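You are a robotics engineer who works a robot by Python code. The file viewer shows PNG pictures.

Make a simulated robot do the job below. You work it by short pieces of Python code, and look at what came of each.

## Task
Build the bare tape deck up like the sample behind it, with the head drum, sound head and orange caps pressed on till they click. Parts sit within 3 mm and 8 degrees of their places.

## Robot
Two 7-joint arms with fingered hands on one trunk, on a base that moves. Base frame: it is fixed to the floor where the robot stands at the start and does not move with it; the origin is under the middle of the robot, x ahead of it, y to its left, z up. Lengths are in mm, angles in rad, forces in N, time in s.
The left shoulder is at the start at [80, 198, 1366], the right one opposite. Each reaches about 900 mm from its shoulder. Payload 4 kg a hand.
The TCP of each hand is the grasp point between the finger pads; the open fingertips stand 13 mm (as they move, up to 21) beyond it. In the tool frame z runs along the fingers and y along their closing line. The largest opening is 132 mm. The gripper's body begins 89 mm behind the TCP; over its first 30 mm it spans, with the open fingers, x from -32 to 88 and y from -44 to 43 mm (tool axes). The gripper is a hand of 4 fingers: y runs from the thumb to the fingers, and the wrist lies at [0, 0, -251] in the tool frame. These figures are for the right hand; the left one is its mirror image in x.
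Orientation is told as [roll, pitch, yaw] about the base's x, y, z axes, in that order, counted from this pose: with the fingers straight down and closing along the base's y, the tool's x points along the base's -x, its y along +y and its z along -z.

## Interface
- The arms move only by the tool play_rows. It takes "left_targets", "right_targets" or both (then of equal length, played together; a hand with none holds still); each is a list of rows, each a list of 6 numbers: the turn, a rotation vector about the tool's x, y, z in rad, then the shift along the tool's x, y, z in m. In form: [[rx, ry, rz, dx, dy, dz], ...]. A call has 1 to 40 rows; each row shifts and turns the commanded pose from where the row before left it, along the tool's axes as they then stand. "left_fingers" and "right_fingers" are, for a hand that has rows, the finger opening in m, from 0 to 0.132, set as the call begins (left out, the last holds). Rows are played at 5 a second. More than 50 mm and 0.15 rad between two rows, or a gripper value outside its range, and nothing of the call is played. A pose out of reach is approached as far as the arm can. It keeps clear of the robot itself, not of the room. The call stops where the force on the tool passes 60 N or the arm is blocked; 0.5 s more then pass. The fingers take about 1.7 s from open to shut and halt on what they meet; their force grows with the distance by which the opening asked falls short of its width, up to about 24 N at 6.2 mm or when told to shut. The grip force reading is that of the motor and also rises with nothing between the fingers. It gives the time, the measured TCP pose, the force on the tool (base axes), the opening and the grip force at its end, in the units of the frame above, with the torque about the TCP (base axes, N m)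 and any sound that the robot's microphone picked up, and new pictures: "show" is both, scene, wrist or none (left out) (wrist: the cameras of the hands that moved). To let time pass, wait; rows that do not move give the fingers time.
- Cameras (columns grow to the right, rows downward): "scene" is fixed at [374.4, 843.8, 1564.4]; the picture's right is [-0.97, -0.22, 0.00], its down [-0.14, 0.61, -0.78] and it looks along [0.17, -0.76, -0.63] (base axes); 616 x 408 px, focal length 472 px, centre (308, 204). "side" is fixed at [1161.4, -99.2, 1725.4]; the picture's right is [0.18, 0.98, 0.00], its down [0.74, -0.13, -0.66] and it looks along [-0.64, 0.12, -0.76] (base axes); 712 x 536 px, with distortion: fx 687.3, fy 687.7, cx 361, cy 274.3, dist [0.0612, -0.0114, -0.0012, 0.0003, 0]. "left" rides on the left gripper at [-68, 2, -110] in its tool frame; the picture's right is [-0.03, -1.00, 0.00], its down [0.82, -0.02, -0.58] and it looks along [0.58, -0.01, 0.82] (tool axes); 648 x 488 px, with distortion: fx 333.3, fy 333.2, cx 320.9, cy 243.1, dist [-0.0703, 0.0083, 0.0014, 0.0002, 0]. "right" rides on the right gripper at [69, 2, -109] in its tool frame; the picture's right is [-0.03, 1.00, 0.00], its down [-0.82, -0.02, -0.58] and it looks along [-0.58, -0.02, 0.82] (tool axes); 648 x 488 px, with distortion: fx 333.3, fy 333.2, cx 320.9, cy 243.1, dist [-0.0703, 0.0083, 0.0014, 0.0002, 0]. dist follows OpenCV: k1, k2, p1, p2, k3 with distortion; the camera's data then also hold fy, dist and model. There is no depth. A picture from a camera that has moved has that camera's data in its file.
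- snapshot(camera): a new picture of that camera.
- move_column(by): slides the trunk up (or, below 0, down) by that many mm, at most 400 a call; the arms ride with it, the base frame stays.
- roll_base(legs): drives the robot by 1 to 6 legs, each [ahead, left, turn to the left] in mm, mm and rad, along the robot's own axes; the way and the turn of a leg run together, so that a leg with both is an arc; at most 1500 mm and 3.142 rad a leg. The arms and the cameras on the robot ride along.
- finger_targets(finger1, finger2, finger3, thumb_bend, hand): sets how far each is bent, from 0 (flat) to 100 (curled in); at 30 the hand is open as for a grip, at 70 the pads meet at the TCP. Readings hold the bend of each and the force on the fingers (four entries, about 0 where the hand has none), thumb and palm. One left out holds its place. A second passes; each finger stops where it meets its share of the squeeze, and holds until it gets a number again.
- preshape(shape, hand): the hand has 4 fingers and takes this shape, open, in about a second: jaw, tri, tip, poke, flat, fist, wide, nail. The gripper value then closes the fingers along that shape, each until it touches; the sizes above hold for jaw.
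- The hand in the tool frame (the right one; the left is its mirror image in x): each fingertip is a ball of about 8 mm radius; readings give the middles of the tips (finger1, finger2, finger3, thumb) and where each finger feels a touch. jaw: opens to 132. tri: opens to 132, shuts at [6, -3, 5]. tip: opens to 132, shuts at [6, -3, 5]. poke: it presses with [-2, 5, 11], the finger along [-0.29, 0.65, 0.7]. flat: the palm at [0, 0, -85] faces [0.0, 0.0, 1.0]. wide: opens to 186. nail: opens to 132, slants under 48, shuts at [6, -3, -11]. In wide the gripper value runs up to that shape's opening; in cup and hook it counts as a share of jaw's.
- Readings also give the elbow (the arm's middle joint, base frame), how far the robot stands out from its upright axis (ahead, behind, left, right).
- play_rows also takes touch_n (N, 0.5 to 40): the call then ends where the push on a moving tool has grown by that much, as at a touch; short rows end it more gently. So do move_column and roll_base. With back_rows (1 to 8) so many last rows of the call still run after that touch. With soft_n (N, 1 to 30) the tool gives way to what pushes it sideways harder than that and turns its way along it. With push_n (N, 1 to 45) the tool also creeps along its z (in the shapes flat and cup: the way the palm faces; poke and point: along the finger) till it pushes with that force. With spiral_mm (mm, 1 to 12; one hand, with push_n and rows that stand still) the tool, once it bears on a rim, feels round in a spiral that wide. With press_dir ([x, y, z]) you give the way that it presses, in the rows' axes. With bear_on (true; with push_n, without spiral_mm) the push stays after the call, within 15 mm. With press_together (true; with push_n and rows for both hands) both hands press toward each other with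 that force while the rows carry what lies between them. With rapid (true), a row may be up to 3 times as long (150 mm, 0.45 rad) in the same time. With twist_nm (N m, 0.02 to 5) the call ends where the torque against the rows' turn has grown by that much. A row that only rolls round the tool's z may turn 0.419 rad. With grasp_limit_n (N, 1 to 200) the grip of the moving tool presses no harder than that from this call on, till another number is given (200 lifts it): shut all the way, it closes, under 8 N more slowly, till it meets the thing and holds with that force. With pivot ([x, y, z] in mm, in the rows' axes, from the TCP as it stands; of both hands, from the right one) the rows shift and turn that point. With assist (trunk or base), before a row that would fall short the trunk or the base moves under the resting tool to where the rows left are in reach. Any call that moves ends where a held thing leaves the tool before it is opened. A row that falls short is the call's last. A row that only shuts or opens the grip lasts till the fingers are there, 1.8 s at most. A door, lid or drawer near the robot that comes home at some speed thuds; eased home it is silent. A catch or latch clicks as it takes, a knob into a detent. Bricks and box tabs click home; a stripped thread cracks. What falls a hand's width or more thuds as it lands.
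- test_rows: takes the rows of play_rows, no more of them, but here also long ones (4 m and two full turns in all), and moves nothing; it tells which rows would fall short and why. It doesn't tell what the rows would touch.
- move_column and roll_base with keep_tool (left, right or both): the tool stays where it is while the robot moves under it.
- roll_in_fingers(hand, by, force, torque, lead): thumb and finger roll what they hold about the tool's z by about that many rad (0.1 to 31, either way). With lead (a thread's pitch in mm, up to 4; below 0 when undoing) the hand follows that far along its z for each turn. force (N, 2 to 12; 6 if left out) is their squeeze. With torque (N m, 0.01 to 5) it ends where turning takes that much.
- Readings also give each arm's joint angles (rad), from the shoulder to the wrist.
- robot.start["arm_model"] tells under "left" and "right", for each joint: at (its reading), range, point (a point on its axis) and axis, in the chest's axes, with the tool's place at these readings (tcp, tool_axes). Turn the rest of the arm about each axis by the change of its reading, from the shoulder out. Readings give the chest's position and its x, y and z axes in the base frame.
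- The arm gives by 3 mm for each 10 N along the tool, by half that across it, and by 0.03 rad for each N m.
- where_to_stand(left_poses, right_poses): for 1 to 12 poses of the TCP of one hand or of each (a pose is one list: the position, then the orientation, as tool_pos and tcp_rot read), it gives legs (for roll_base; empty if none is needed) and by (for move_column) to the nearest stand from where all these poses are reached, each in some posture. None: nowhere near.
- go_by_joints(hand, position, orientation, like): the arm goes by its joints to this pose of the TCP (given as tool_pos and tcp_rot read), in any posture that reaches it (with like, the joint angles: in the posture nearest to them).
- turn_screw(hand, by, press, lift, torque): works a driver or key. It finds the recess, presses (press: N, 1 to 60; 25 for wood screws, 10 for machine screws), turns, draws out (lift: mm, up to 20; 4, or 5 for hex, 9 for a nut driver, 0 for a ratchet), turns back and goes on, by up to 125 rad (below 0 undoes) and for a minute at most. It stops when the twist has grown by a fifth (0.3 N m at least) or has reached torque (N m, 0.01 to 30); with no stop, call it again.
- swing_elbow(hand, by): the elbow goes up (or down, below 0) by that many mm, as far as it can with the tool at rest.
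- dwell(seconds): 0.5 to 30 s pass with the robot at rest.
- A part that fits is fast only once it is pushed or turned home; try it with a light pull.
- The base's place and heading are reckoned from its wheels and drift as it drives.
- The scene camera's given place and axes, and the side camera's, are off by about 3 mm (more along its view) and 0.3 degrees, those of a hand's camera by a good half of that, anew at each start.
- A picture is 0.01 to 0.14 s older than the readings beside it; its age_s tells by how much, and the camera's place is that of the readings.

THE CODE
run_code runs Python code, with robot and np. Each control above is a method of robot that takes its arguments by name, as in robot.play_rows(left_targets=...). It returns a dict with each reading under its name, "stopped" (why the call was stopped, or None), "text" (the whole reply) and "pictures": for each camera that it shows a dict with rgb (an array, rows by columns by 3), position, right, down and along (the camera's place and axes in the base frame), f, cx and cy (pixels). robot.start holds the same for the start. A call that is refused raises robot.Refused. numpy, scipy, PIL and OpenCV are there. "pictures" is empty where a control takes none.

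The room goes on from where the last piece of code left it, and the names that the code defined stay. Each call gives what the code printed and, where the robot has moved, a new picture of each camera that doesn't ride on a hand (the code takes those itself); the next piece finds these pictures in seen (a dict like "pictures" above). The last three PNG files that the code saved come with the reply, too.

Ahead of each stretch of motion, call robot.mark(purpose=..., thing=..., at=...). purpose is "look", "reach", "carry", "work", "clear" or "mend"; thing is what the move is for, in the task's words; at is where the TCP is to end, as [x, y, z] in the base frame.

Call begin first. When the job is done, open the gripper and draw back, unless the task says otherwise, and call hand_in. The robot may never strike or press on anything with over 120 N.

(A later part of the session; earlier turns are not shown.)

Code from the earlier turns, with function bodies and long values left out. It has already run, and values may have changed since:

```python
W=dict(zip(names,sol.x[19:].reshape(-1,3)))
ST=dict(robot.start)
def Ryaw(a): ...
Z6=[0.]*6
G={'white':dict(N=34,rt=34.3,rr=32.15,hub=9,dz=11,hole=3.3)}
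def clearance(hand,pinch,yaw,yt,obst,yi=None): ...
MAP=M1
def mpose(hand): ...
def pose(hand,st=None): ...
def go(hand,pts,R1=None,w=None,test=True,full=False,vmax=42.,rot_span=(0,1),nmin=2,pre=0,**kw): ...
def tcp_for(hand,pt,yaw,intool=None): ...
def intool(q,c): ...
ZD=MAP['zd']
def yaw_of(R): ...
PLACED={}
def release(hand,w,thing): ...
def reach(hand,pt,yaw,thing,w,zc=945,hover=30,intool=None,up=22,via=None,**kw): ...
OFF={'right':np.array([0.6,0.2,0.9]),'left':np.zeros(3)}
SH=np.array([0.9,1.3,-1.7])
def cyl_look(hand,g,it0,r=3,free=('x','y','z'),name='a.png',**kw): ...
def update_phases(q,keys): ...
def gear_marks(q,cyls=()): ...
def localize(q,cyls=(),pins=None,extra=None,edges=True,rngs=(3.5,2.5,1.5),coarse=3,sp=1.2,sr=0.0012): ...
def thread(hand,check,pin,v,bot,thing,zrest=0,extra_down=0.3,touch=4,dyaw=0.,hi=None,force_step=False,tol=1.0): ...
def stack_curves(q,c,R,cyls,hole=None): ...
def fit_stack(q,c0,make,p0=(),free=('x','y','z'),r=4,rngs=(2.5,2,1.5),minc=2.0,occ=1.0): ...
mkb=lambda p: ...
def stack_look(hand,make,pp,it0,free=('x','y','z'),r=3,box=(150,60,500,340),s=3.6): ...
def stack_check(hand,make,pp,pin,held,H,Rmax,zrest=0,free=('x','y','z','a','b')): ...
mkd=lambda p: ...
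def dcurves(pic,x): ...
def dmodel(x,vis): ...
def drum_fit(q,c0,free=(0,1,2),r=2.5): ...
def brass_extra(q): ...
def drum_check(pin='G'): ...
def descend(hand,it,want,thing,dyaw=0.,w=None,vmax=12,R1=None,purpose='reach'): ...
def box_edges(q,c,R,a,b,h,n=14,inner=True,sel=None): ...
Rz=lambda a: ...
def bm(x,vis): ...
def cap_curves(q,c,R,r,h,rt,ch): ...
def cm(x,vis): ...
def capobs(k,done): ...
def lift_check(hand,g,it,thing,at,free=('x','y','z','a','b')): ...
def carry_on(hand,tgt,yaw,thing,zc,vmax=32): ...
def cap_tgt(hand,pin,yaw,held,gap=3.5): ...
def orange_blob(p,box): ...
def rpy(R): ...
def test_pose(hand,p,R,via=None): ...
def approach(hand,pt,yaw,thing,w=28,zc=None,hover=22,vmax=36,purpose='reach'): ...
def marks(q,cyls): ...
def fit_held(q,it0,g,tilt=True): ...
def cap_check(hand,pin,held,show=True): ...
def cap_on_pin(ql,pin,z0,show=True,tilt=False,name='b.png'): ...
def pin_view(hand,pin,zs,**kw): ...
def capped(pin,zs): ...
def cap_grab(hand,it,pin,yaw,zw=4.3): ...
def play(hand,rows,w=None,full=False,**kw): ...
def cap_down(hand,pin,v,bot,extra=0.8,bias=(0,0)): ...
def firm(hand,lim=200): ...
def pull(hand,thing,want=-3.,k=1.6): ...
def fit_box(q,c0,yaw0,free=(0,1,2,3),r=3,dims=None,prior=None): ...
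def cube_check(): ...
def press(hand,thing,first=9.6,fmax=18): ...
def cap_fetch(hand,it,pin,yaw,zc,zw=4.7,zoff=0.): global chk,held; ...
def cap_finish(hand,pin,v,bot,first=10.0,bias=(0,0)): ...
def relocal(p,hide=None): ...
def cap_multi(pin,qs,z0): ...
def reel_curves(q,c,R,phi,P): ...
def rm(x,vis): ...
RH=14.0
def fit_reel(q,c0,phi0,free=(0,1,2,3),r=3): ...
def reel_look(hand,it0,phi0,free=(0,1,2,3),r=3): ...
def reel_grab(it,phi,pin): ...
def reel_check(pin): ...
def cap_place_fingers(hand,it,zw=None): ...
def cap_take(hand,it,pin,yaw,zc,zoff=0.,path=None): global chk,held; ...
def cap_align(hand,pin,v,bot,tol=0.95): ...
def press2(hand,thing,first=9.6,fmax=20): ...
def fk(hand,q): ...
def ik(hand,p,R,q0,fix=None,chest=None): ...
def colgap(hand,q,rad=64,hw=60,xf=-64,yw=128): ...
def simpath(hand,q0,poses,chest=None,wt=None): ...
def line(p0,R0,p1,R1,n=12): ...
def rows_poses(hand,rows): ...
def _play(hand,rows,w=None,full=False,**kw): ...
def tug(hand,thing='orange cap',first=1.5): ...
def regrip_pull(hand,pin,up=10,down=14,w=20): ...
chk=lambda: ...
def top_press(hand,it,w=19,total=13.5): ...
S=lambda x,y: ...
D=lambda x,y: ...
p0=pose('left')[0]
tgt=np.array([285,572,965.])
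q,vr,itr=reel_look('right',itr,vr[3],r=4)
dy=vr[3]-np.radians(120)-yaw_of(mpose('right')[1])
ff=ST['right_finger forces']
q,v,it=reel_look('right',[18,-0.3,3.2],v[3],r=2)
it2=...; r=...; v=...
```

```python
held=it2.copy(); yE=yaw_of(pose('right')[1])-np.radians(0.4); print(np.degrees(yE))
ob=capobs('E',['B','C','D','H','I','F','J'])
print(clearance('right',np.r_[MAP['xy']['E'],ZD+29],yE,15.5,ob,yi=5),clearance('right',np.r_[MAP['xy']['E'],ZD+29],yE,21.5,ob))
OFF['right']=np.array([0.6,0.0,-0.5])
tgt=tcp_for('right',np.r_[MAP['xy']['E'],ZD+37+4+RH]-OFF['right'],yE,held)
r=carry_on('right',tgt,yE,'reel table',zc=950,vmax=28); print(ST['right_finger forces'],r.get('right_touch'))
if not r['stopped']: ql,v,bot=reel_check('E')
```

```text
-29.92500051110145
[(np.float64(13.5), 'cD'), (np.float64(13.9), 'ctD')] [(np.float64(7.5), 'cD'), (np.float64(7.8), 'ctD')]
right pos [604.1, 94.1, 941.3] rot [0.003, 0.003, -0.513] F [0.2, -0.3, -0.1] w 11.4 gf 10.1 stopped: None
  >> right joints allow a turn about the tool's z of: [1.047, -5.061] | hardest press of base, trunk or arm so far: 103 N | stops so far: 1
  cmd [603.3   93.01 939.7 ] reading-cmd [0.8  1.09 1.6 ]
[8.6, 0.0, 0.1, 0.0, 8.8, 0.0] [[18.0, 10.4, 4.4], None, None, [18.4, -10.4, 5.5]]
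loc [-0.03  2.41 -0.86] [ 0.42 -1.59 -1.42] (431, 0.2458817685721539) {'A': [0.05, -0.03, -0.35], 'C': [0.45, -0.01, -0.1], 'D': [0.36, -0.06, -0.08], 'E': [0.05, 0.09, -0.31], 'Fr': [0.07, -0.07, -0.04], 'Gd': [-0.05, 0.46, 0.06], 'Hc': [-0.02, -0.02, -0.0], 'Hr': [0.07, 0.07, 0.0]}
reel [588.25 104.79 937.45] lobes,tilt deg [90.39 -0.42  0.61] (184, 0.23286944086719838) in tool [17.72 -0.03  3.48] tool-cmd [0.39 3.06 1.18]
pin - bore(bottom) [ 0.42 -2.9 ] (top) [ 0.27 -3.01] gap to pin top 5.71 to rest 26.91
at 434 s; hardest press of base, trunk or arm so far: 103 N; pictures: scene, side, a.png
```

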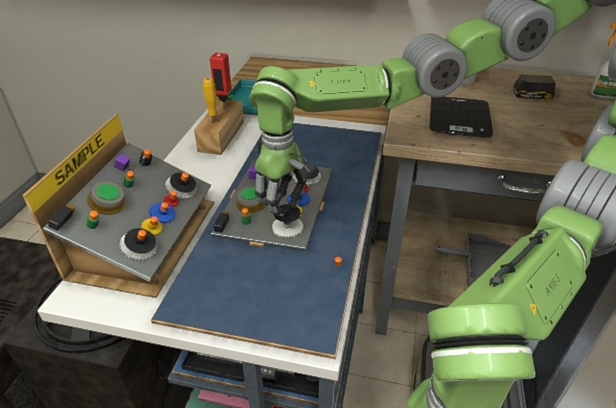

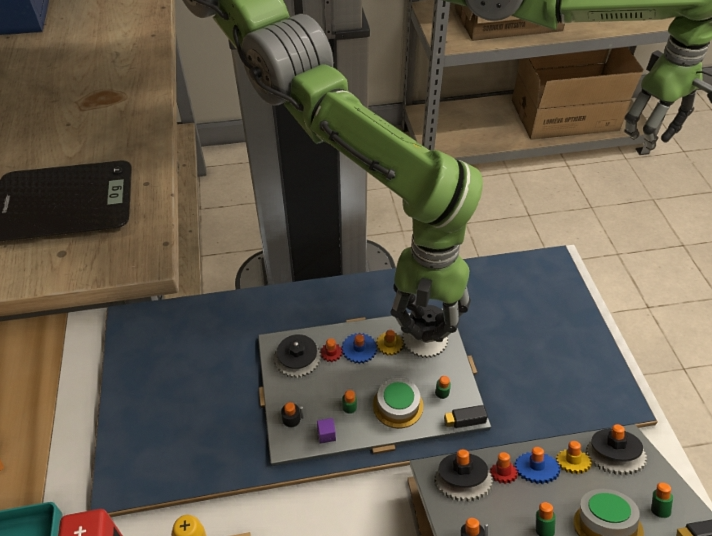

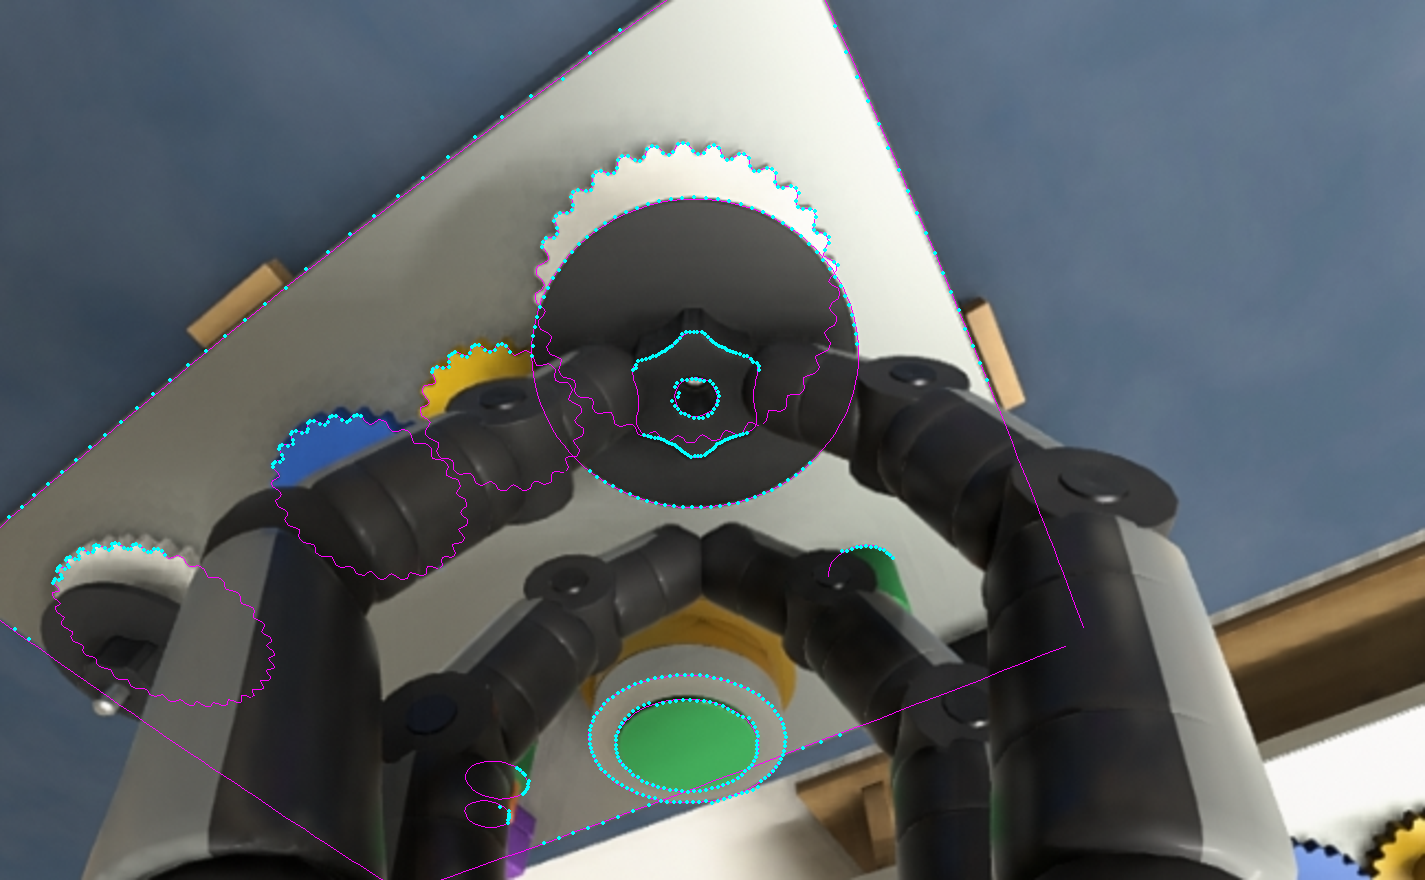

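```python
ql,v,bot=thread('right',lambda:reel_check('E'),'E',v,bot,'reel table',zrest=16,extra_down=1.0)
print(ST['right_contact_force'],PLACED.keys(),PLACED.get('kA'))
```

```text
right pos [603.1, 91.8, 939.1] rot [0.003, 0.003, -0.513] F [0.1, -0.6, -0.9] w 11.4 gf 10.4 stopped: None
  >> right joints allow a turn about the tool's z of: [1.047, -5.061] | hardest press of base, trunk or arm so far: 103 N | stops so far: 1
  cmd [603.53  91.25 936.98] reading-cmd [-0.43  0.55  2.12]
loc [ 0.08  2.37 -1.19] [ 0.38 -1.67 -2.27] (425, 0.23842224257941924) {'A': [0.04, 0.0, -0.01], 'C': [0.42, -0.02, -0.27], 'D': [0.31, -0.07, -0.41], 'E': [0.05, 0.07, -0.02], 'Fr': [0.07, -0.1, -0.07], 'Gd': [-0.05, 0.36, 0.04], 'Hc': [0.07, 0.08, 0.0], 'Hr': [0.05, 0.04, 0.0]}
reel [587.39 102.95 934.55] lobes,tilt deg [90.34 -0.38  0.53] (183, 0.21505143936170062) in tool [17.74 -0.05  3.49] tool-cmd [-0.67  3.    1.01]
pin - bore(bottom) [ 1.26 -1.08] (top) [ 1.13 -1.18] gap to pin top 2.82 to rest 24.02
still off
[0.1, -0.6, -0.9] dict_keys(['gA', 'gC', 'gD', 'rH', 'gB', 'gE', 'brass', 'rF', 'drum', 'rI', 'cH', 'cI', 'cube', 'cB', 'kA', 'cF', 'cC', 'cD']) [(array([588.35, -91.03]), 29, np.float64(896.5339093950985), np.float64(899.7339093950985)), (array([588.35, -91.03]), 11.4, np.float64(899.7339093950985), np.float64(910.7339093950985))]
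at 435 s; hardest press of base, trunk or arm so far: 103 N; pictures: scene, side, a.png
```

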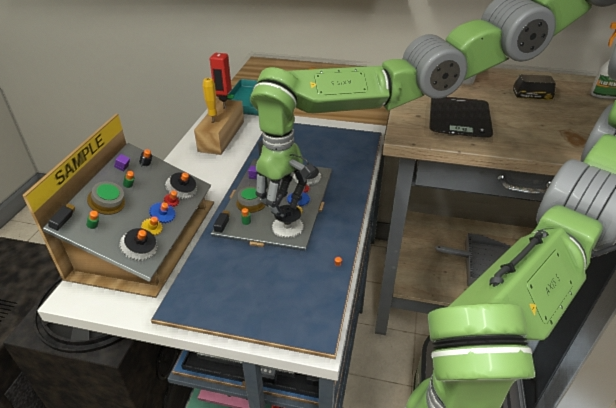

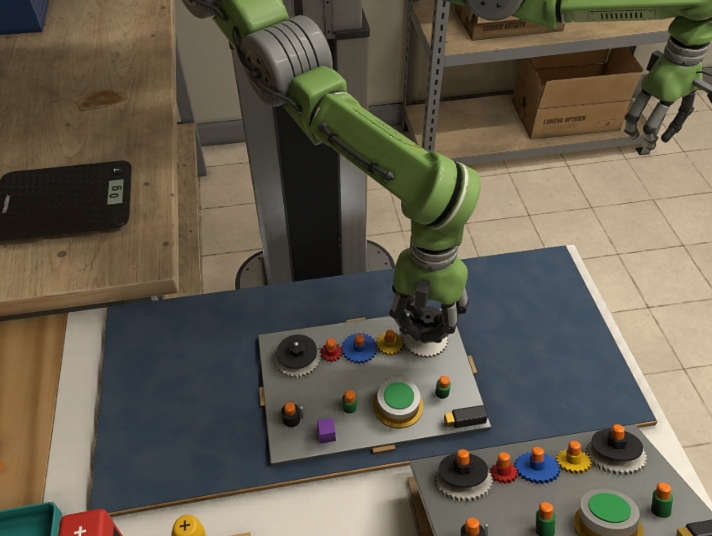

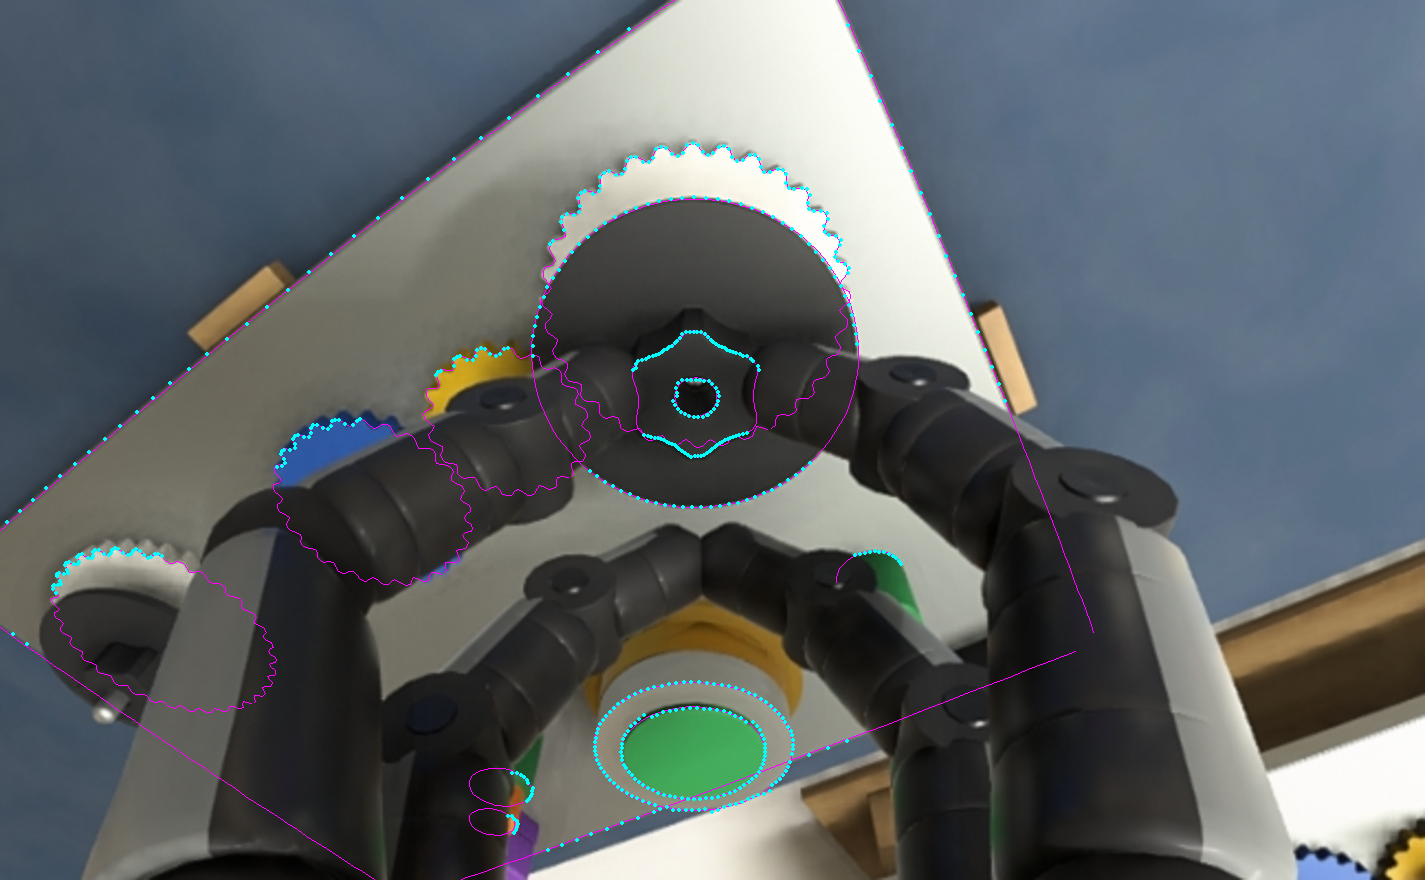

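```python
ql,v,bot=thread('right',lambda:reel_check('E'),'E',v,bot,'reel table',zrest=16,extra_down=1.0)
print(ST['right_contact_force'])
```

```text
right pos [603.9, 91.2, 937.8] rot [0.003, 0.003, -0.513] F [0.0, 1.2, -1.2] w 11.4 gf 9.9 stopped: None
  >> right joints allow a turn about the tool's z of: [1.047, -5.061] | hardest press of base, trunk or arm so far: 103 N | stops so far: 1
  cmd [604.26  90.58 936.48] reading-cmd [-0.36  0.62  1.32]
loc [-0.05  2.56 -0.99] [ 0.46 -1.31 -1.5 ] (435, 0.23088502630444818) {'A': [0.06, -0.01, 0.15], 'C': [0.43, 0.0, -0.21], 'D': [0.38, -0.05, -0.38], 'E': [0.09, 0.11, -0.04], 'Fr': [0.07, -0.09, -0.07], 'Gd': [-0.06, 0.41, 0.12], 'Hc': [-0.02, -0.02, -0.0], 'Hr': [0.05, 0.05, 0.0]}
reel [588.56 102.37 933.31] lobes,tilt deg [90.41 -0.45  0.6 ] (184, 0.2004297709021442) in tool [17.74 -0.06  3.47] tool-cmd [-0.24  3.09  0.25]
pin - bore(bottom) [ 0.11 -0.49] (top) [-0.03 -0.6 ] gap to pin top 1.58 to rest 22.78
right pos [605.3, 91.7, 916.0] rot [0.003, 0.006, -0.516] F [-0.8, 0.1, 0.7] w 11.4 gf 9.8 stopped: None
  >> right joints allow a turn about the tool's z of: [0.873, -5.061] | hardest press of base, trunk or arm so far: 103 N | stops so far: 1
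  cmd [604.31  90.22 912.7 ] reading-cmd [0.99 1.48 3.3 ]
[8.8, 0.0, 0.0, 0.0, 9.3, 0.0]
loc [-0.42  1.88 -1.62] [ 0.69 -1.7  -0.89] (390, 0.23999043306863044) {'A': [-0.0, 0.03, -0.4], 'C': [0.25, -0.04, -0.84], 'D': [0.13, 0.0, 0.53], 'E': [0.2, 0.1, -0.02], 'Gd': [-0.08, 0.39, 2.98], 'Hc': [-0.0, 0.0, 0.0], 'Hr': [0.05, -0.02, -0.01]}
reel [589.12 101.84 910.95] lobes,tilt deg [90.2  -0.36 -0.09] (179, 0.20005925241371988) in tool [17.74 -0.2   3.51] tool-cmd [0.33 3.01 1.7 ]
pin - bore(bottom) [-0.62  0.02] (top) [-0.59 -0.06] gap to pin top -20.78 to rest 0.42
[-0.8, 0.1, 0.7]
at 439 s; hardest press of base, trunk or arm so far: 103 N; pictures: scene, side, a.png
```

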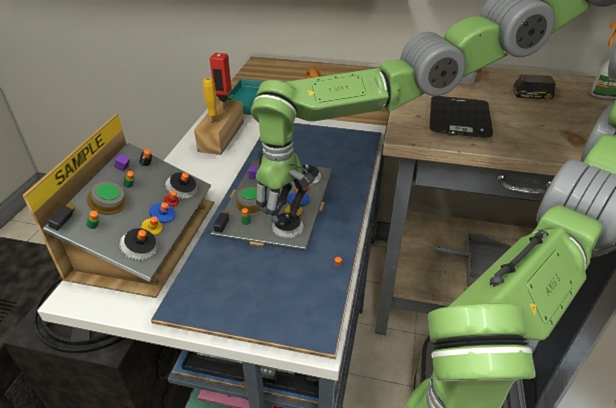

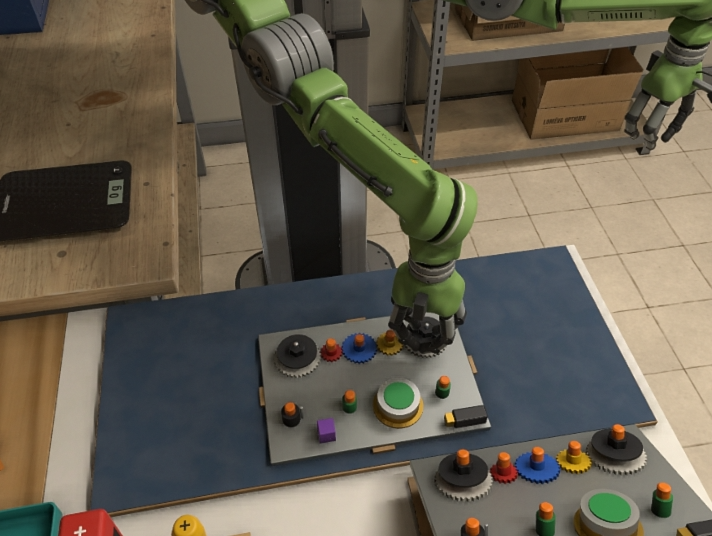

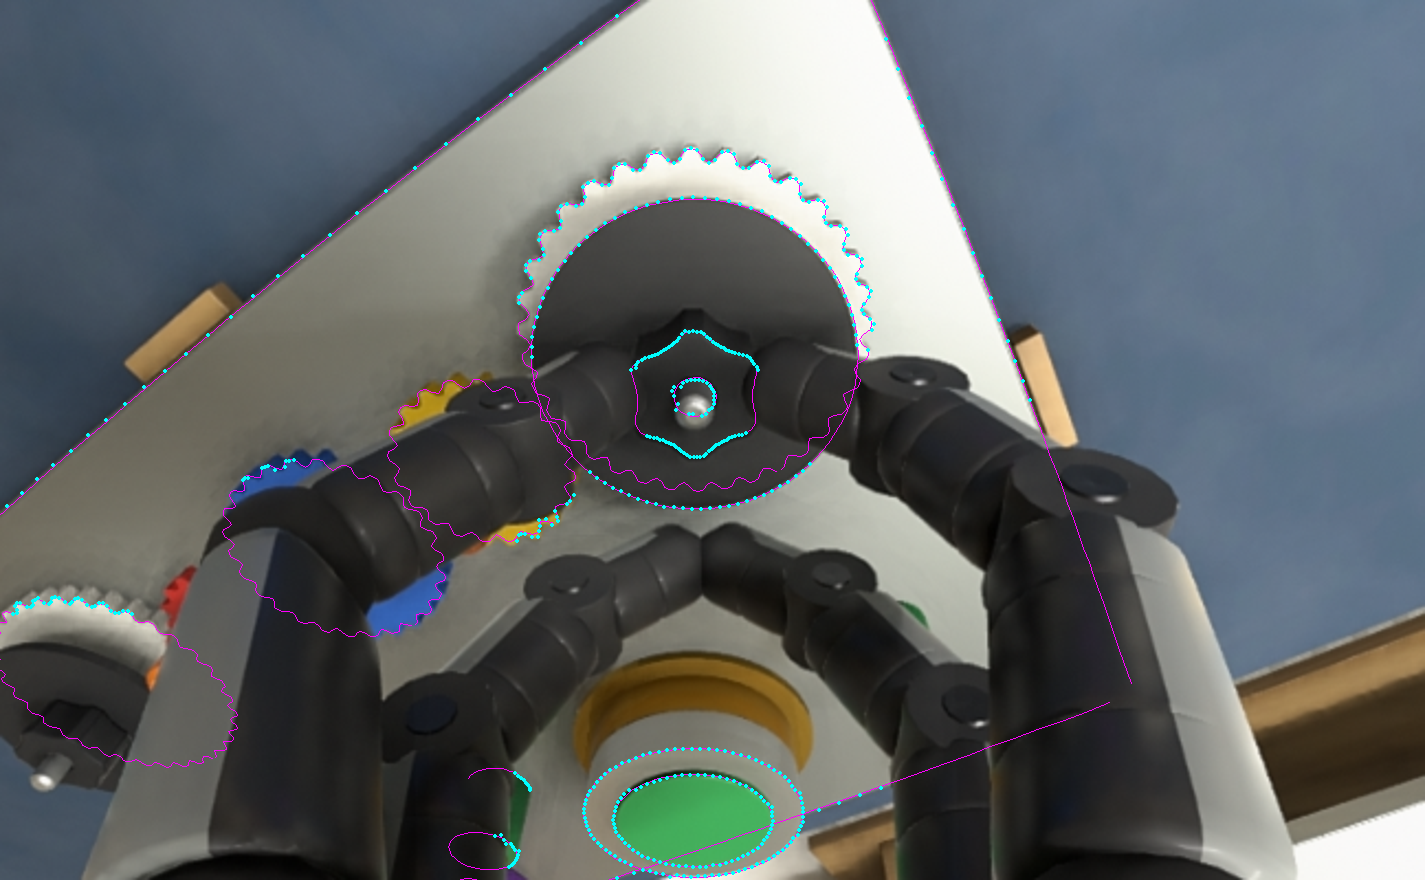

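```python
PLACED['kE']=[(MAP['xy']['E'].copy(),r_,z0,z1) for c,r_,z0,z1 in PLACED['kA']]
release('right',26,'reel table')
yE=np.radians(-28)
r=reach('right',W['cap5']+SH-[0.5,2.0,0],yE,'orange cap',w=23,zc=944,hover=20,intool=[17.5,-0.2,4.2],up=24,vmax=32); print(r.get('heard'),ST['right_joint angles'])
q,v,it=cyl_look('right',G['cap'],[17.5,-0.2,24.5],r=6)
```

```text
right pos [605.3, 91.5, 915.5] rot [0.005, 0.002, -0.513] F [0.1, 0.6, 1.0] w 28.5 gf 9.5 stopped: None
  >> right joints allow a turn about the tool's z of: [0.873, -5.061] | hardest press of base, trunk or arm so far: 103 N | stops so far: 1
  cmd [604.31  90.22 912.7 ] reading-cmd [0.99 1.28 2.8 ]
right pos [604.1, 92.0, 925.2] rot [0.003, 0.004, -0.513] F [-0.1, 0.5, 0.0] w 22.5 gf 0.0 stopped: stopped in row 3 (right hand): the held thing left the tool; the commanded pose is now the measured one
  >> right joints allow a turn about the tool's z of: [1.047, -5.061] | hardest press of base, trunk or arm so far: 103 N | stops so far: 1 | stopped in row 3 (right hand): the held thing left the tool; the commanded pose is now the measured one
  (commanded pose reset to the reading)
  cmd [604.1  92.  925.2] reading-cmd [0. 0. 0.]
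None [-0.49, 0.988, 0.009, 0.597, 2.517, 1.939, 1.946]
(75, 0.33770043243114256) in tool [11.48 -2.97 24.43] tilt [0. 0.] r,h,hole [ 7.03 11.5   0.  ]
at 441 s; hardest press of base, trunk or arm so far: 103 N; pictures: scene, side, a.png
```

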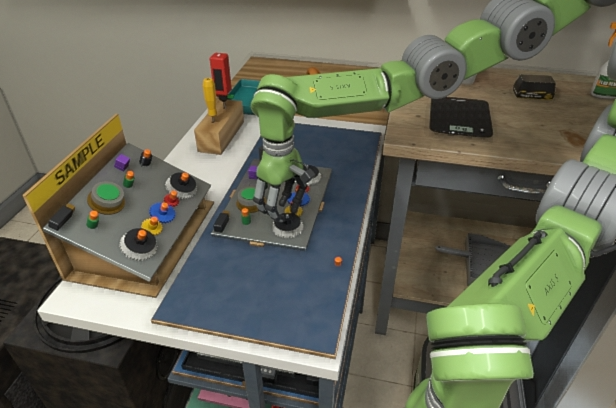

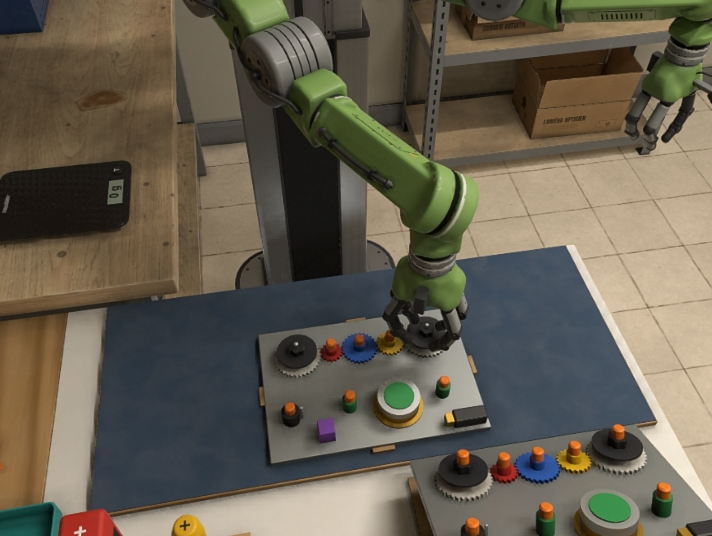

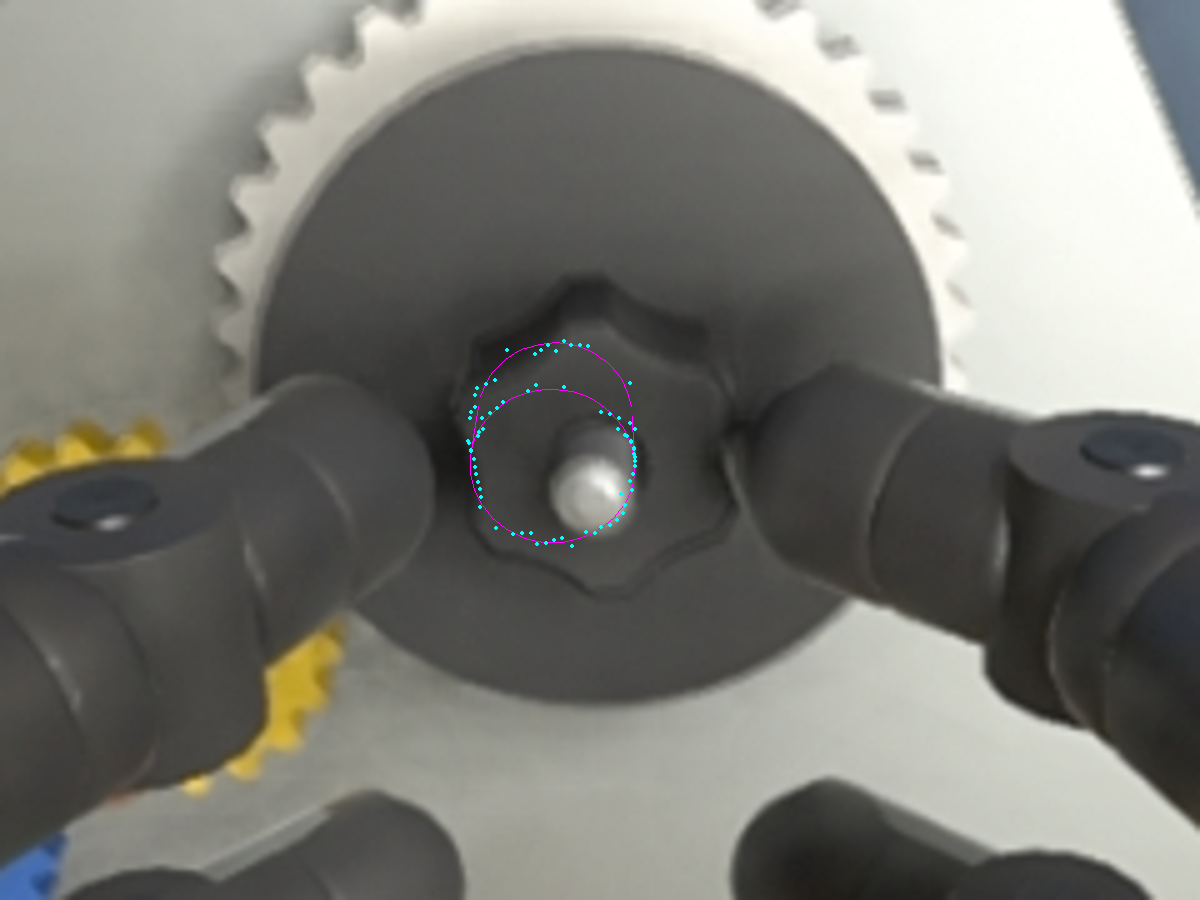

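```python
held=np.array([17.7,-1.5,13.0])
ql,v,bot=reel_check('E')
q,v2,it=reel_look('right',intool(ql,v),v[3],free=(0,1,2,3,4,5),r=2); print(ST['right_finger forces'])
```

```text
loc [-0.68  1.3  -0.52] [ 0.52 -1.06 -1.66] (422, 0.24403854455112498) {'A': [0.0, 0.06, -0.04], 'C': [0.22, -0.03, -0.87], 'D': [0.23, 0.0, -1.29], 'E': [0.14, 0.06, 0.02], 'Gd': [-0.09, 0.33, -2.86], 'Hc': [0.1, 0.06, 0.0], 'Hr': [0.08, -0.03, 0.0]}
reel [588.96 102.4  911.14] lobes,tilt deg [94.11 -0.4   0.06] (214, 0.21481840395591345) in tool [16.75  1.   13.89] tool-cmd [-1.03  1.21 -0.25]
pin - bore(bottom) [-0.42 -0.53] (top) [-0.43 -0.62] gap to pin top -20.59 to rest 0.61
(214, 0.21669264575646313) in tool [16.75  0.99 13.89] lobes 94.2 hand -29.4 tilt [-0.43  0.11]
[0.0, 0.0, 0.0, 0.0, 0.1, 0.0]
at 441 s; hardest press of base, trunk or arm so far: 103 N; pictures: a.png
```

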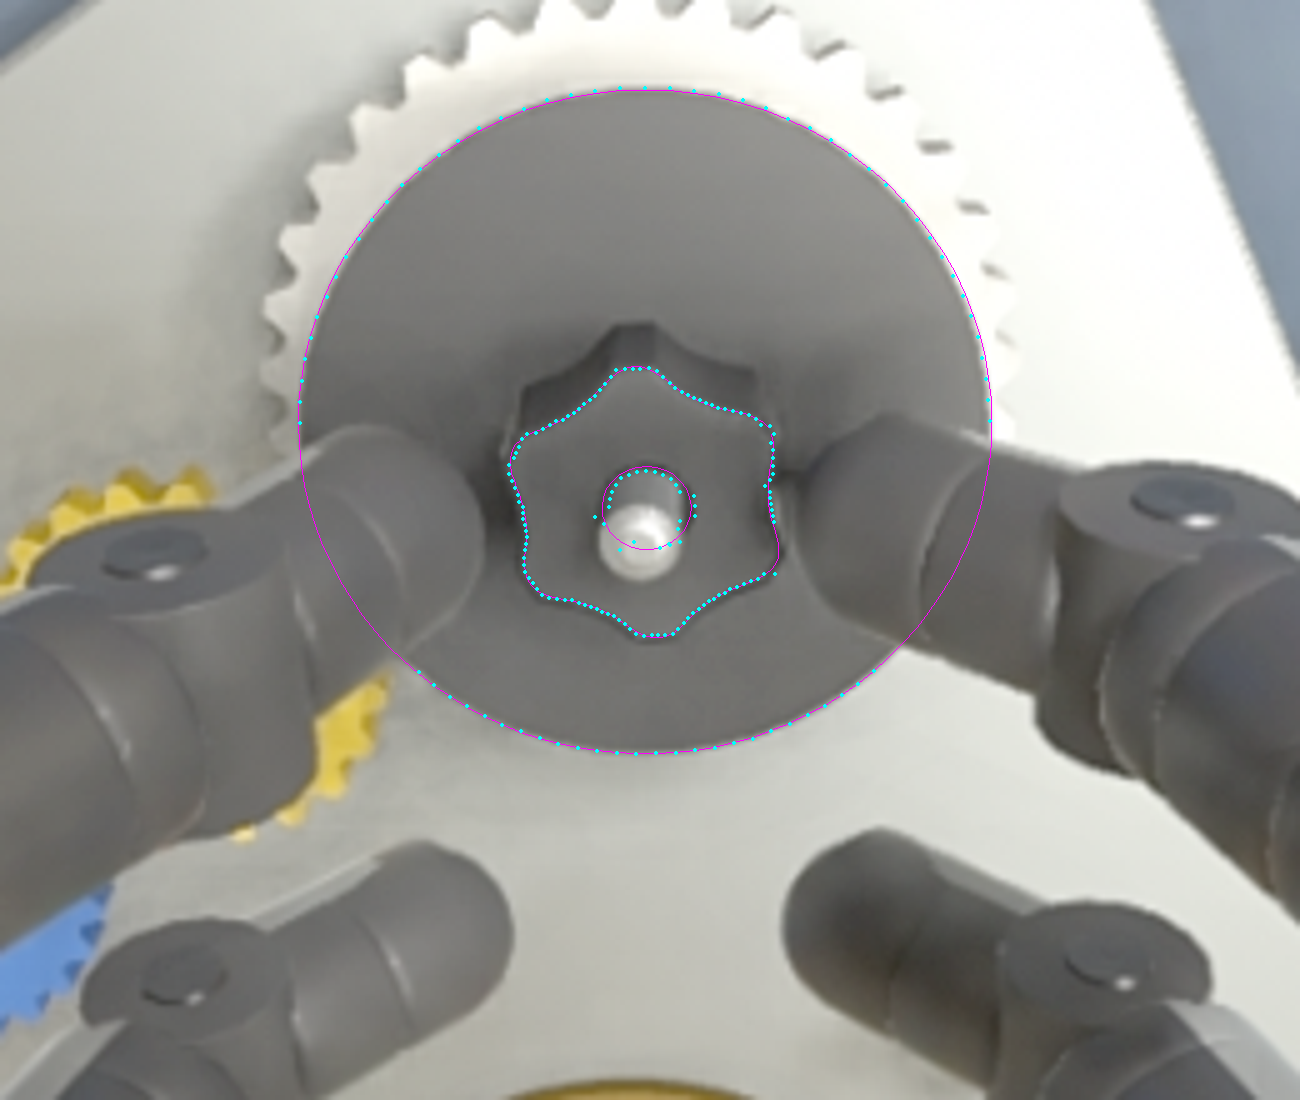

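```python
r=reach('right',W['cap5']+SH-[0.5,2.0,0],yE,'orange cap',w=None,zc=944,hover=20,intool=[17.5,-0.2,4.2],up=14,vmax=32); print(r.get('heard'),ST['right_joint angles'])
q,v,it=cyl_look('right',G['cap'],[17.5,-0.2,24.5],r=6)
```

```text
right pos [478.2, 163.3, 907.3] rot [0.004, 0.0, -0.492] F [-0.2, -1.3, -0.1] w 23.0 gf 0.0 stopped: None
  >> right joints allow a turn about the tool's z of: [1.047, -5.236] | hardest press of base, trunk or arm so far: 103 N | stops so far: 1
  cmd [478.84 163.41 906.71] reading-cmd [-0.64 -0.11  0.59]
None [-0.719, 0.572, 0.237, 0.974, 2.349, 2.224, 1.99]
(101, 0.08934834247376636) in tool [15.32  2.38 26.93] tilt [0. 0.] r,h,hole [ 7.03 11.5   0.  ]
at 443 s; hardest press of base, trunk or arm so far: 103 N; pictures: scene, side, a.png
```

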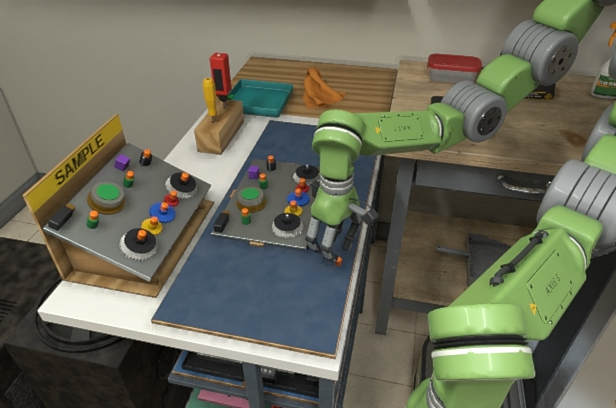

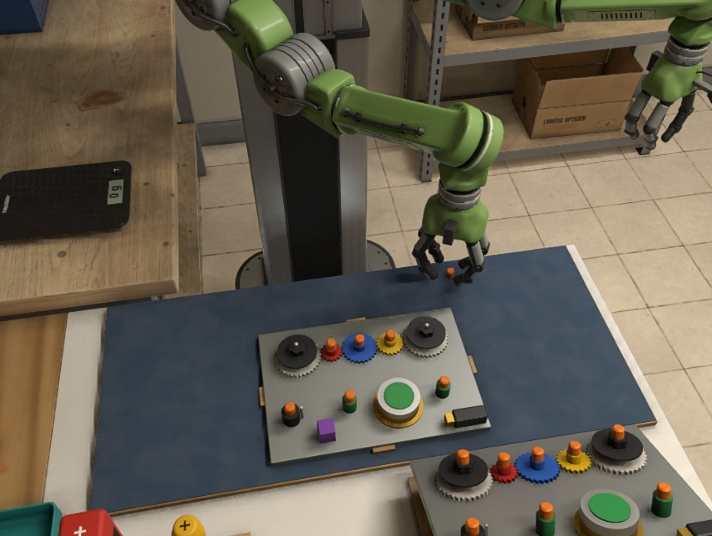

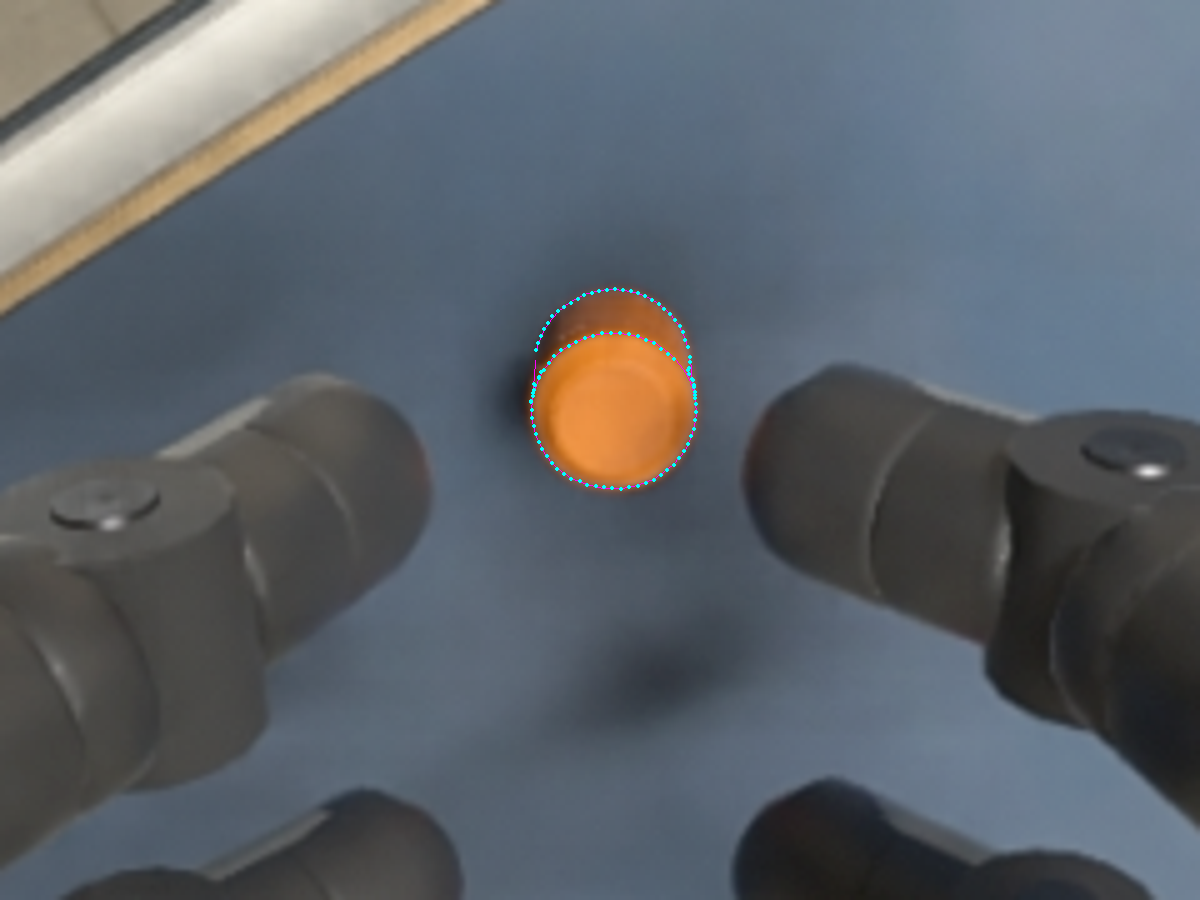

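```python
it=cap_place_fingers('right',it,zw=3.7); print(it,ST['right_contact_force'],ST['right_finger forces'])
```

```text
right pos [479.2, 163.7, 885.5] rot [0.004, 0.0, -0.492] F [1.1, 0.4, 1.8] w 23.1 gf 0.0 stopped: None
  >> right joints allow a turn about the tool's z of: [0.873, -5.236] | hardest press of base, trunk or arm so far: 103 N | stops so far: 1
  cmd [481.98 164.67 883.49] reading-cmd [-2.78 -0.97  2.01]
(101, 0.08644287011595263) in tool [15.96 -0.01  4.74] tilt [0. 0.] r,h,hole [ 7.03 11.5   0.  ]
right pos [479.5, 164.0, 885.4] rot [0.004, 0.0, -0.492] F [-1.8, -0.9, 4.5] w 23.8 gf 0.1 stopped: None
  >> right joints allow a turn about the tool's z of: [0.873, -5.236] | hardest press of base, trunk or arm so far: 103 N | stops so far: 1
  cmd [483.13 164.21 883.49] reading-cmd [-3.63 -0.21  1.91]
(101, 0.0934233825957827) in tool [16.1  -0.43  4.51] tilt [0. 0.] r,h,hole [ 7.03 11.5   0.  ]
not centred
None [-1.8, -0.9, 4.5] [1.0, 0.5, 3.1, 0.1, 0.2, 0.1]
at 445 s; hardest press of base, trunk or arm so far: 103 N; pictures: scene, side, a.png
```

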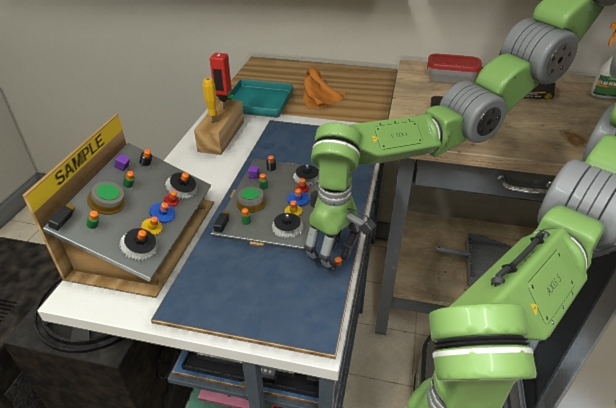

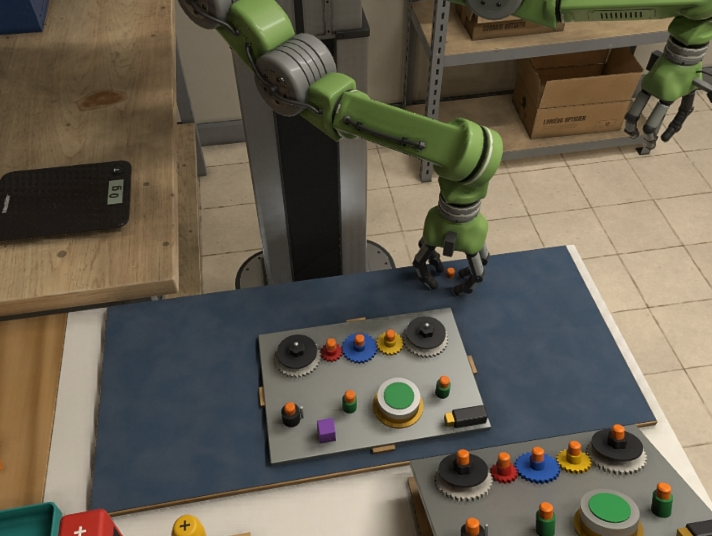

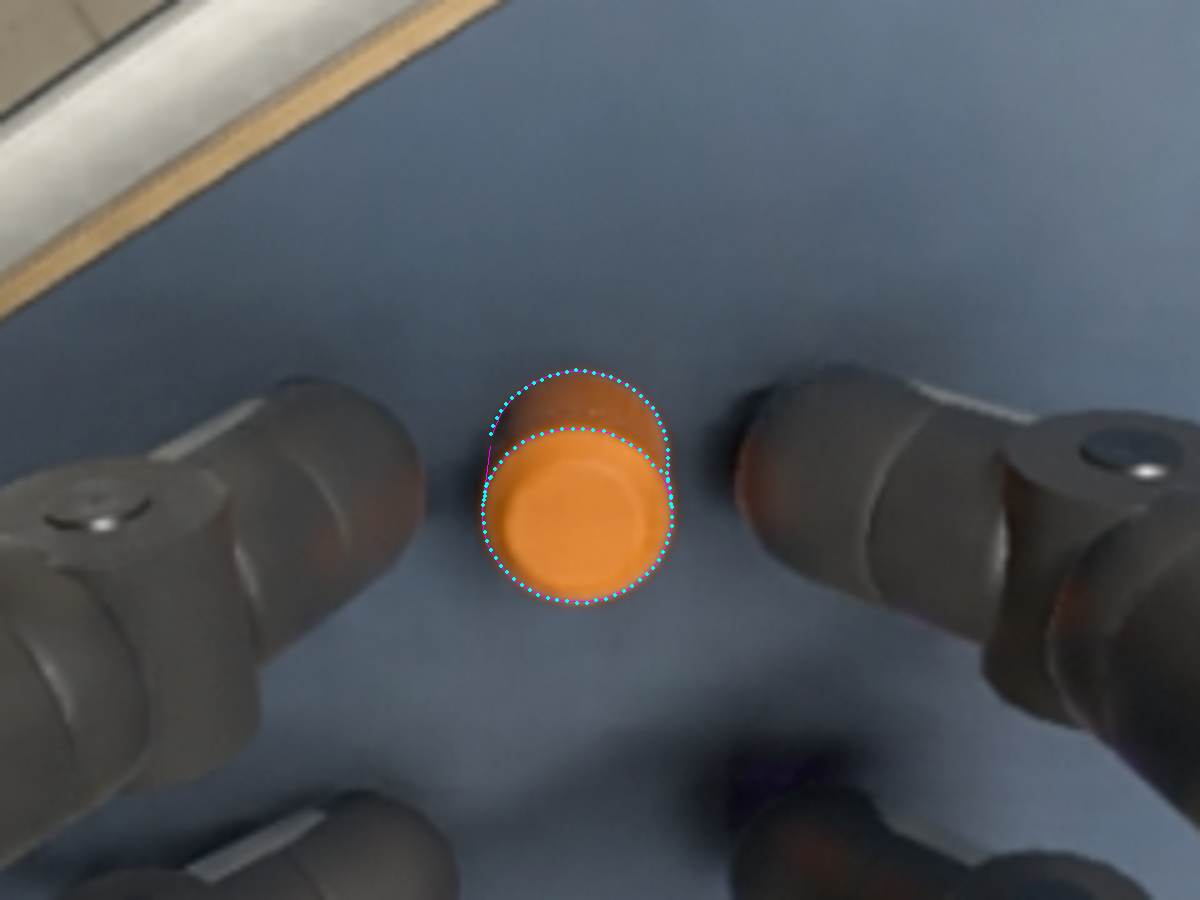

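```python
play('right',[[0,0,0,-0.0004,0,-0.0022],[0,0,0,0,0,0.0010]])
q,v,it=cyl_look('right',G['cap'],[17.5,-0.2,4.8],r=2); print(ST['right_contact_force'],ST['right_finger forces'])
```

```text
right pos [482.1, 163.5, 886.8] rot [0.004, 0.0, -0.494] F [-1.5, 0.4, 4.1] w 22.8 gf 0.1 stopped: None
  >> right joints allow a turn about the tool's z of: [0.873, -5.236] | hardest press of base, trunk or arm so far: 103 N | stops so far: 1
  cmd [483.48 164.02 884.69] reading-cmd [-1.38 -0.52  2.11]
(100, 0.12194897444029645) in tool [17.68 -0.82  5.56] tilt [0. 0.] r,h,hole [ 7.03 11.5   0.  ]
[-1.5, 0.4, 4.1] [0.7, 0.0, 2.7, 0.0, 0.1, 0.0]
at 446 s; hardest press of base, trunk or arm so far: 103 N; pictures: scene, side, a.png
```

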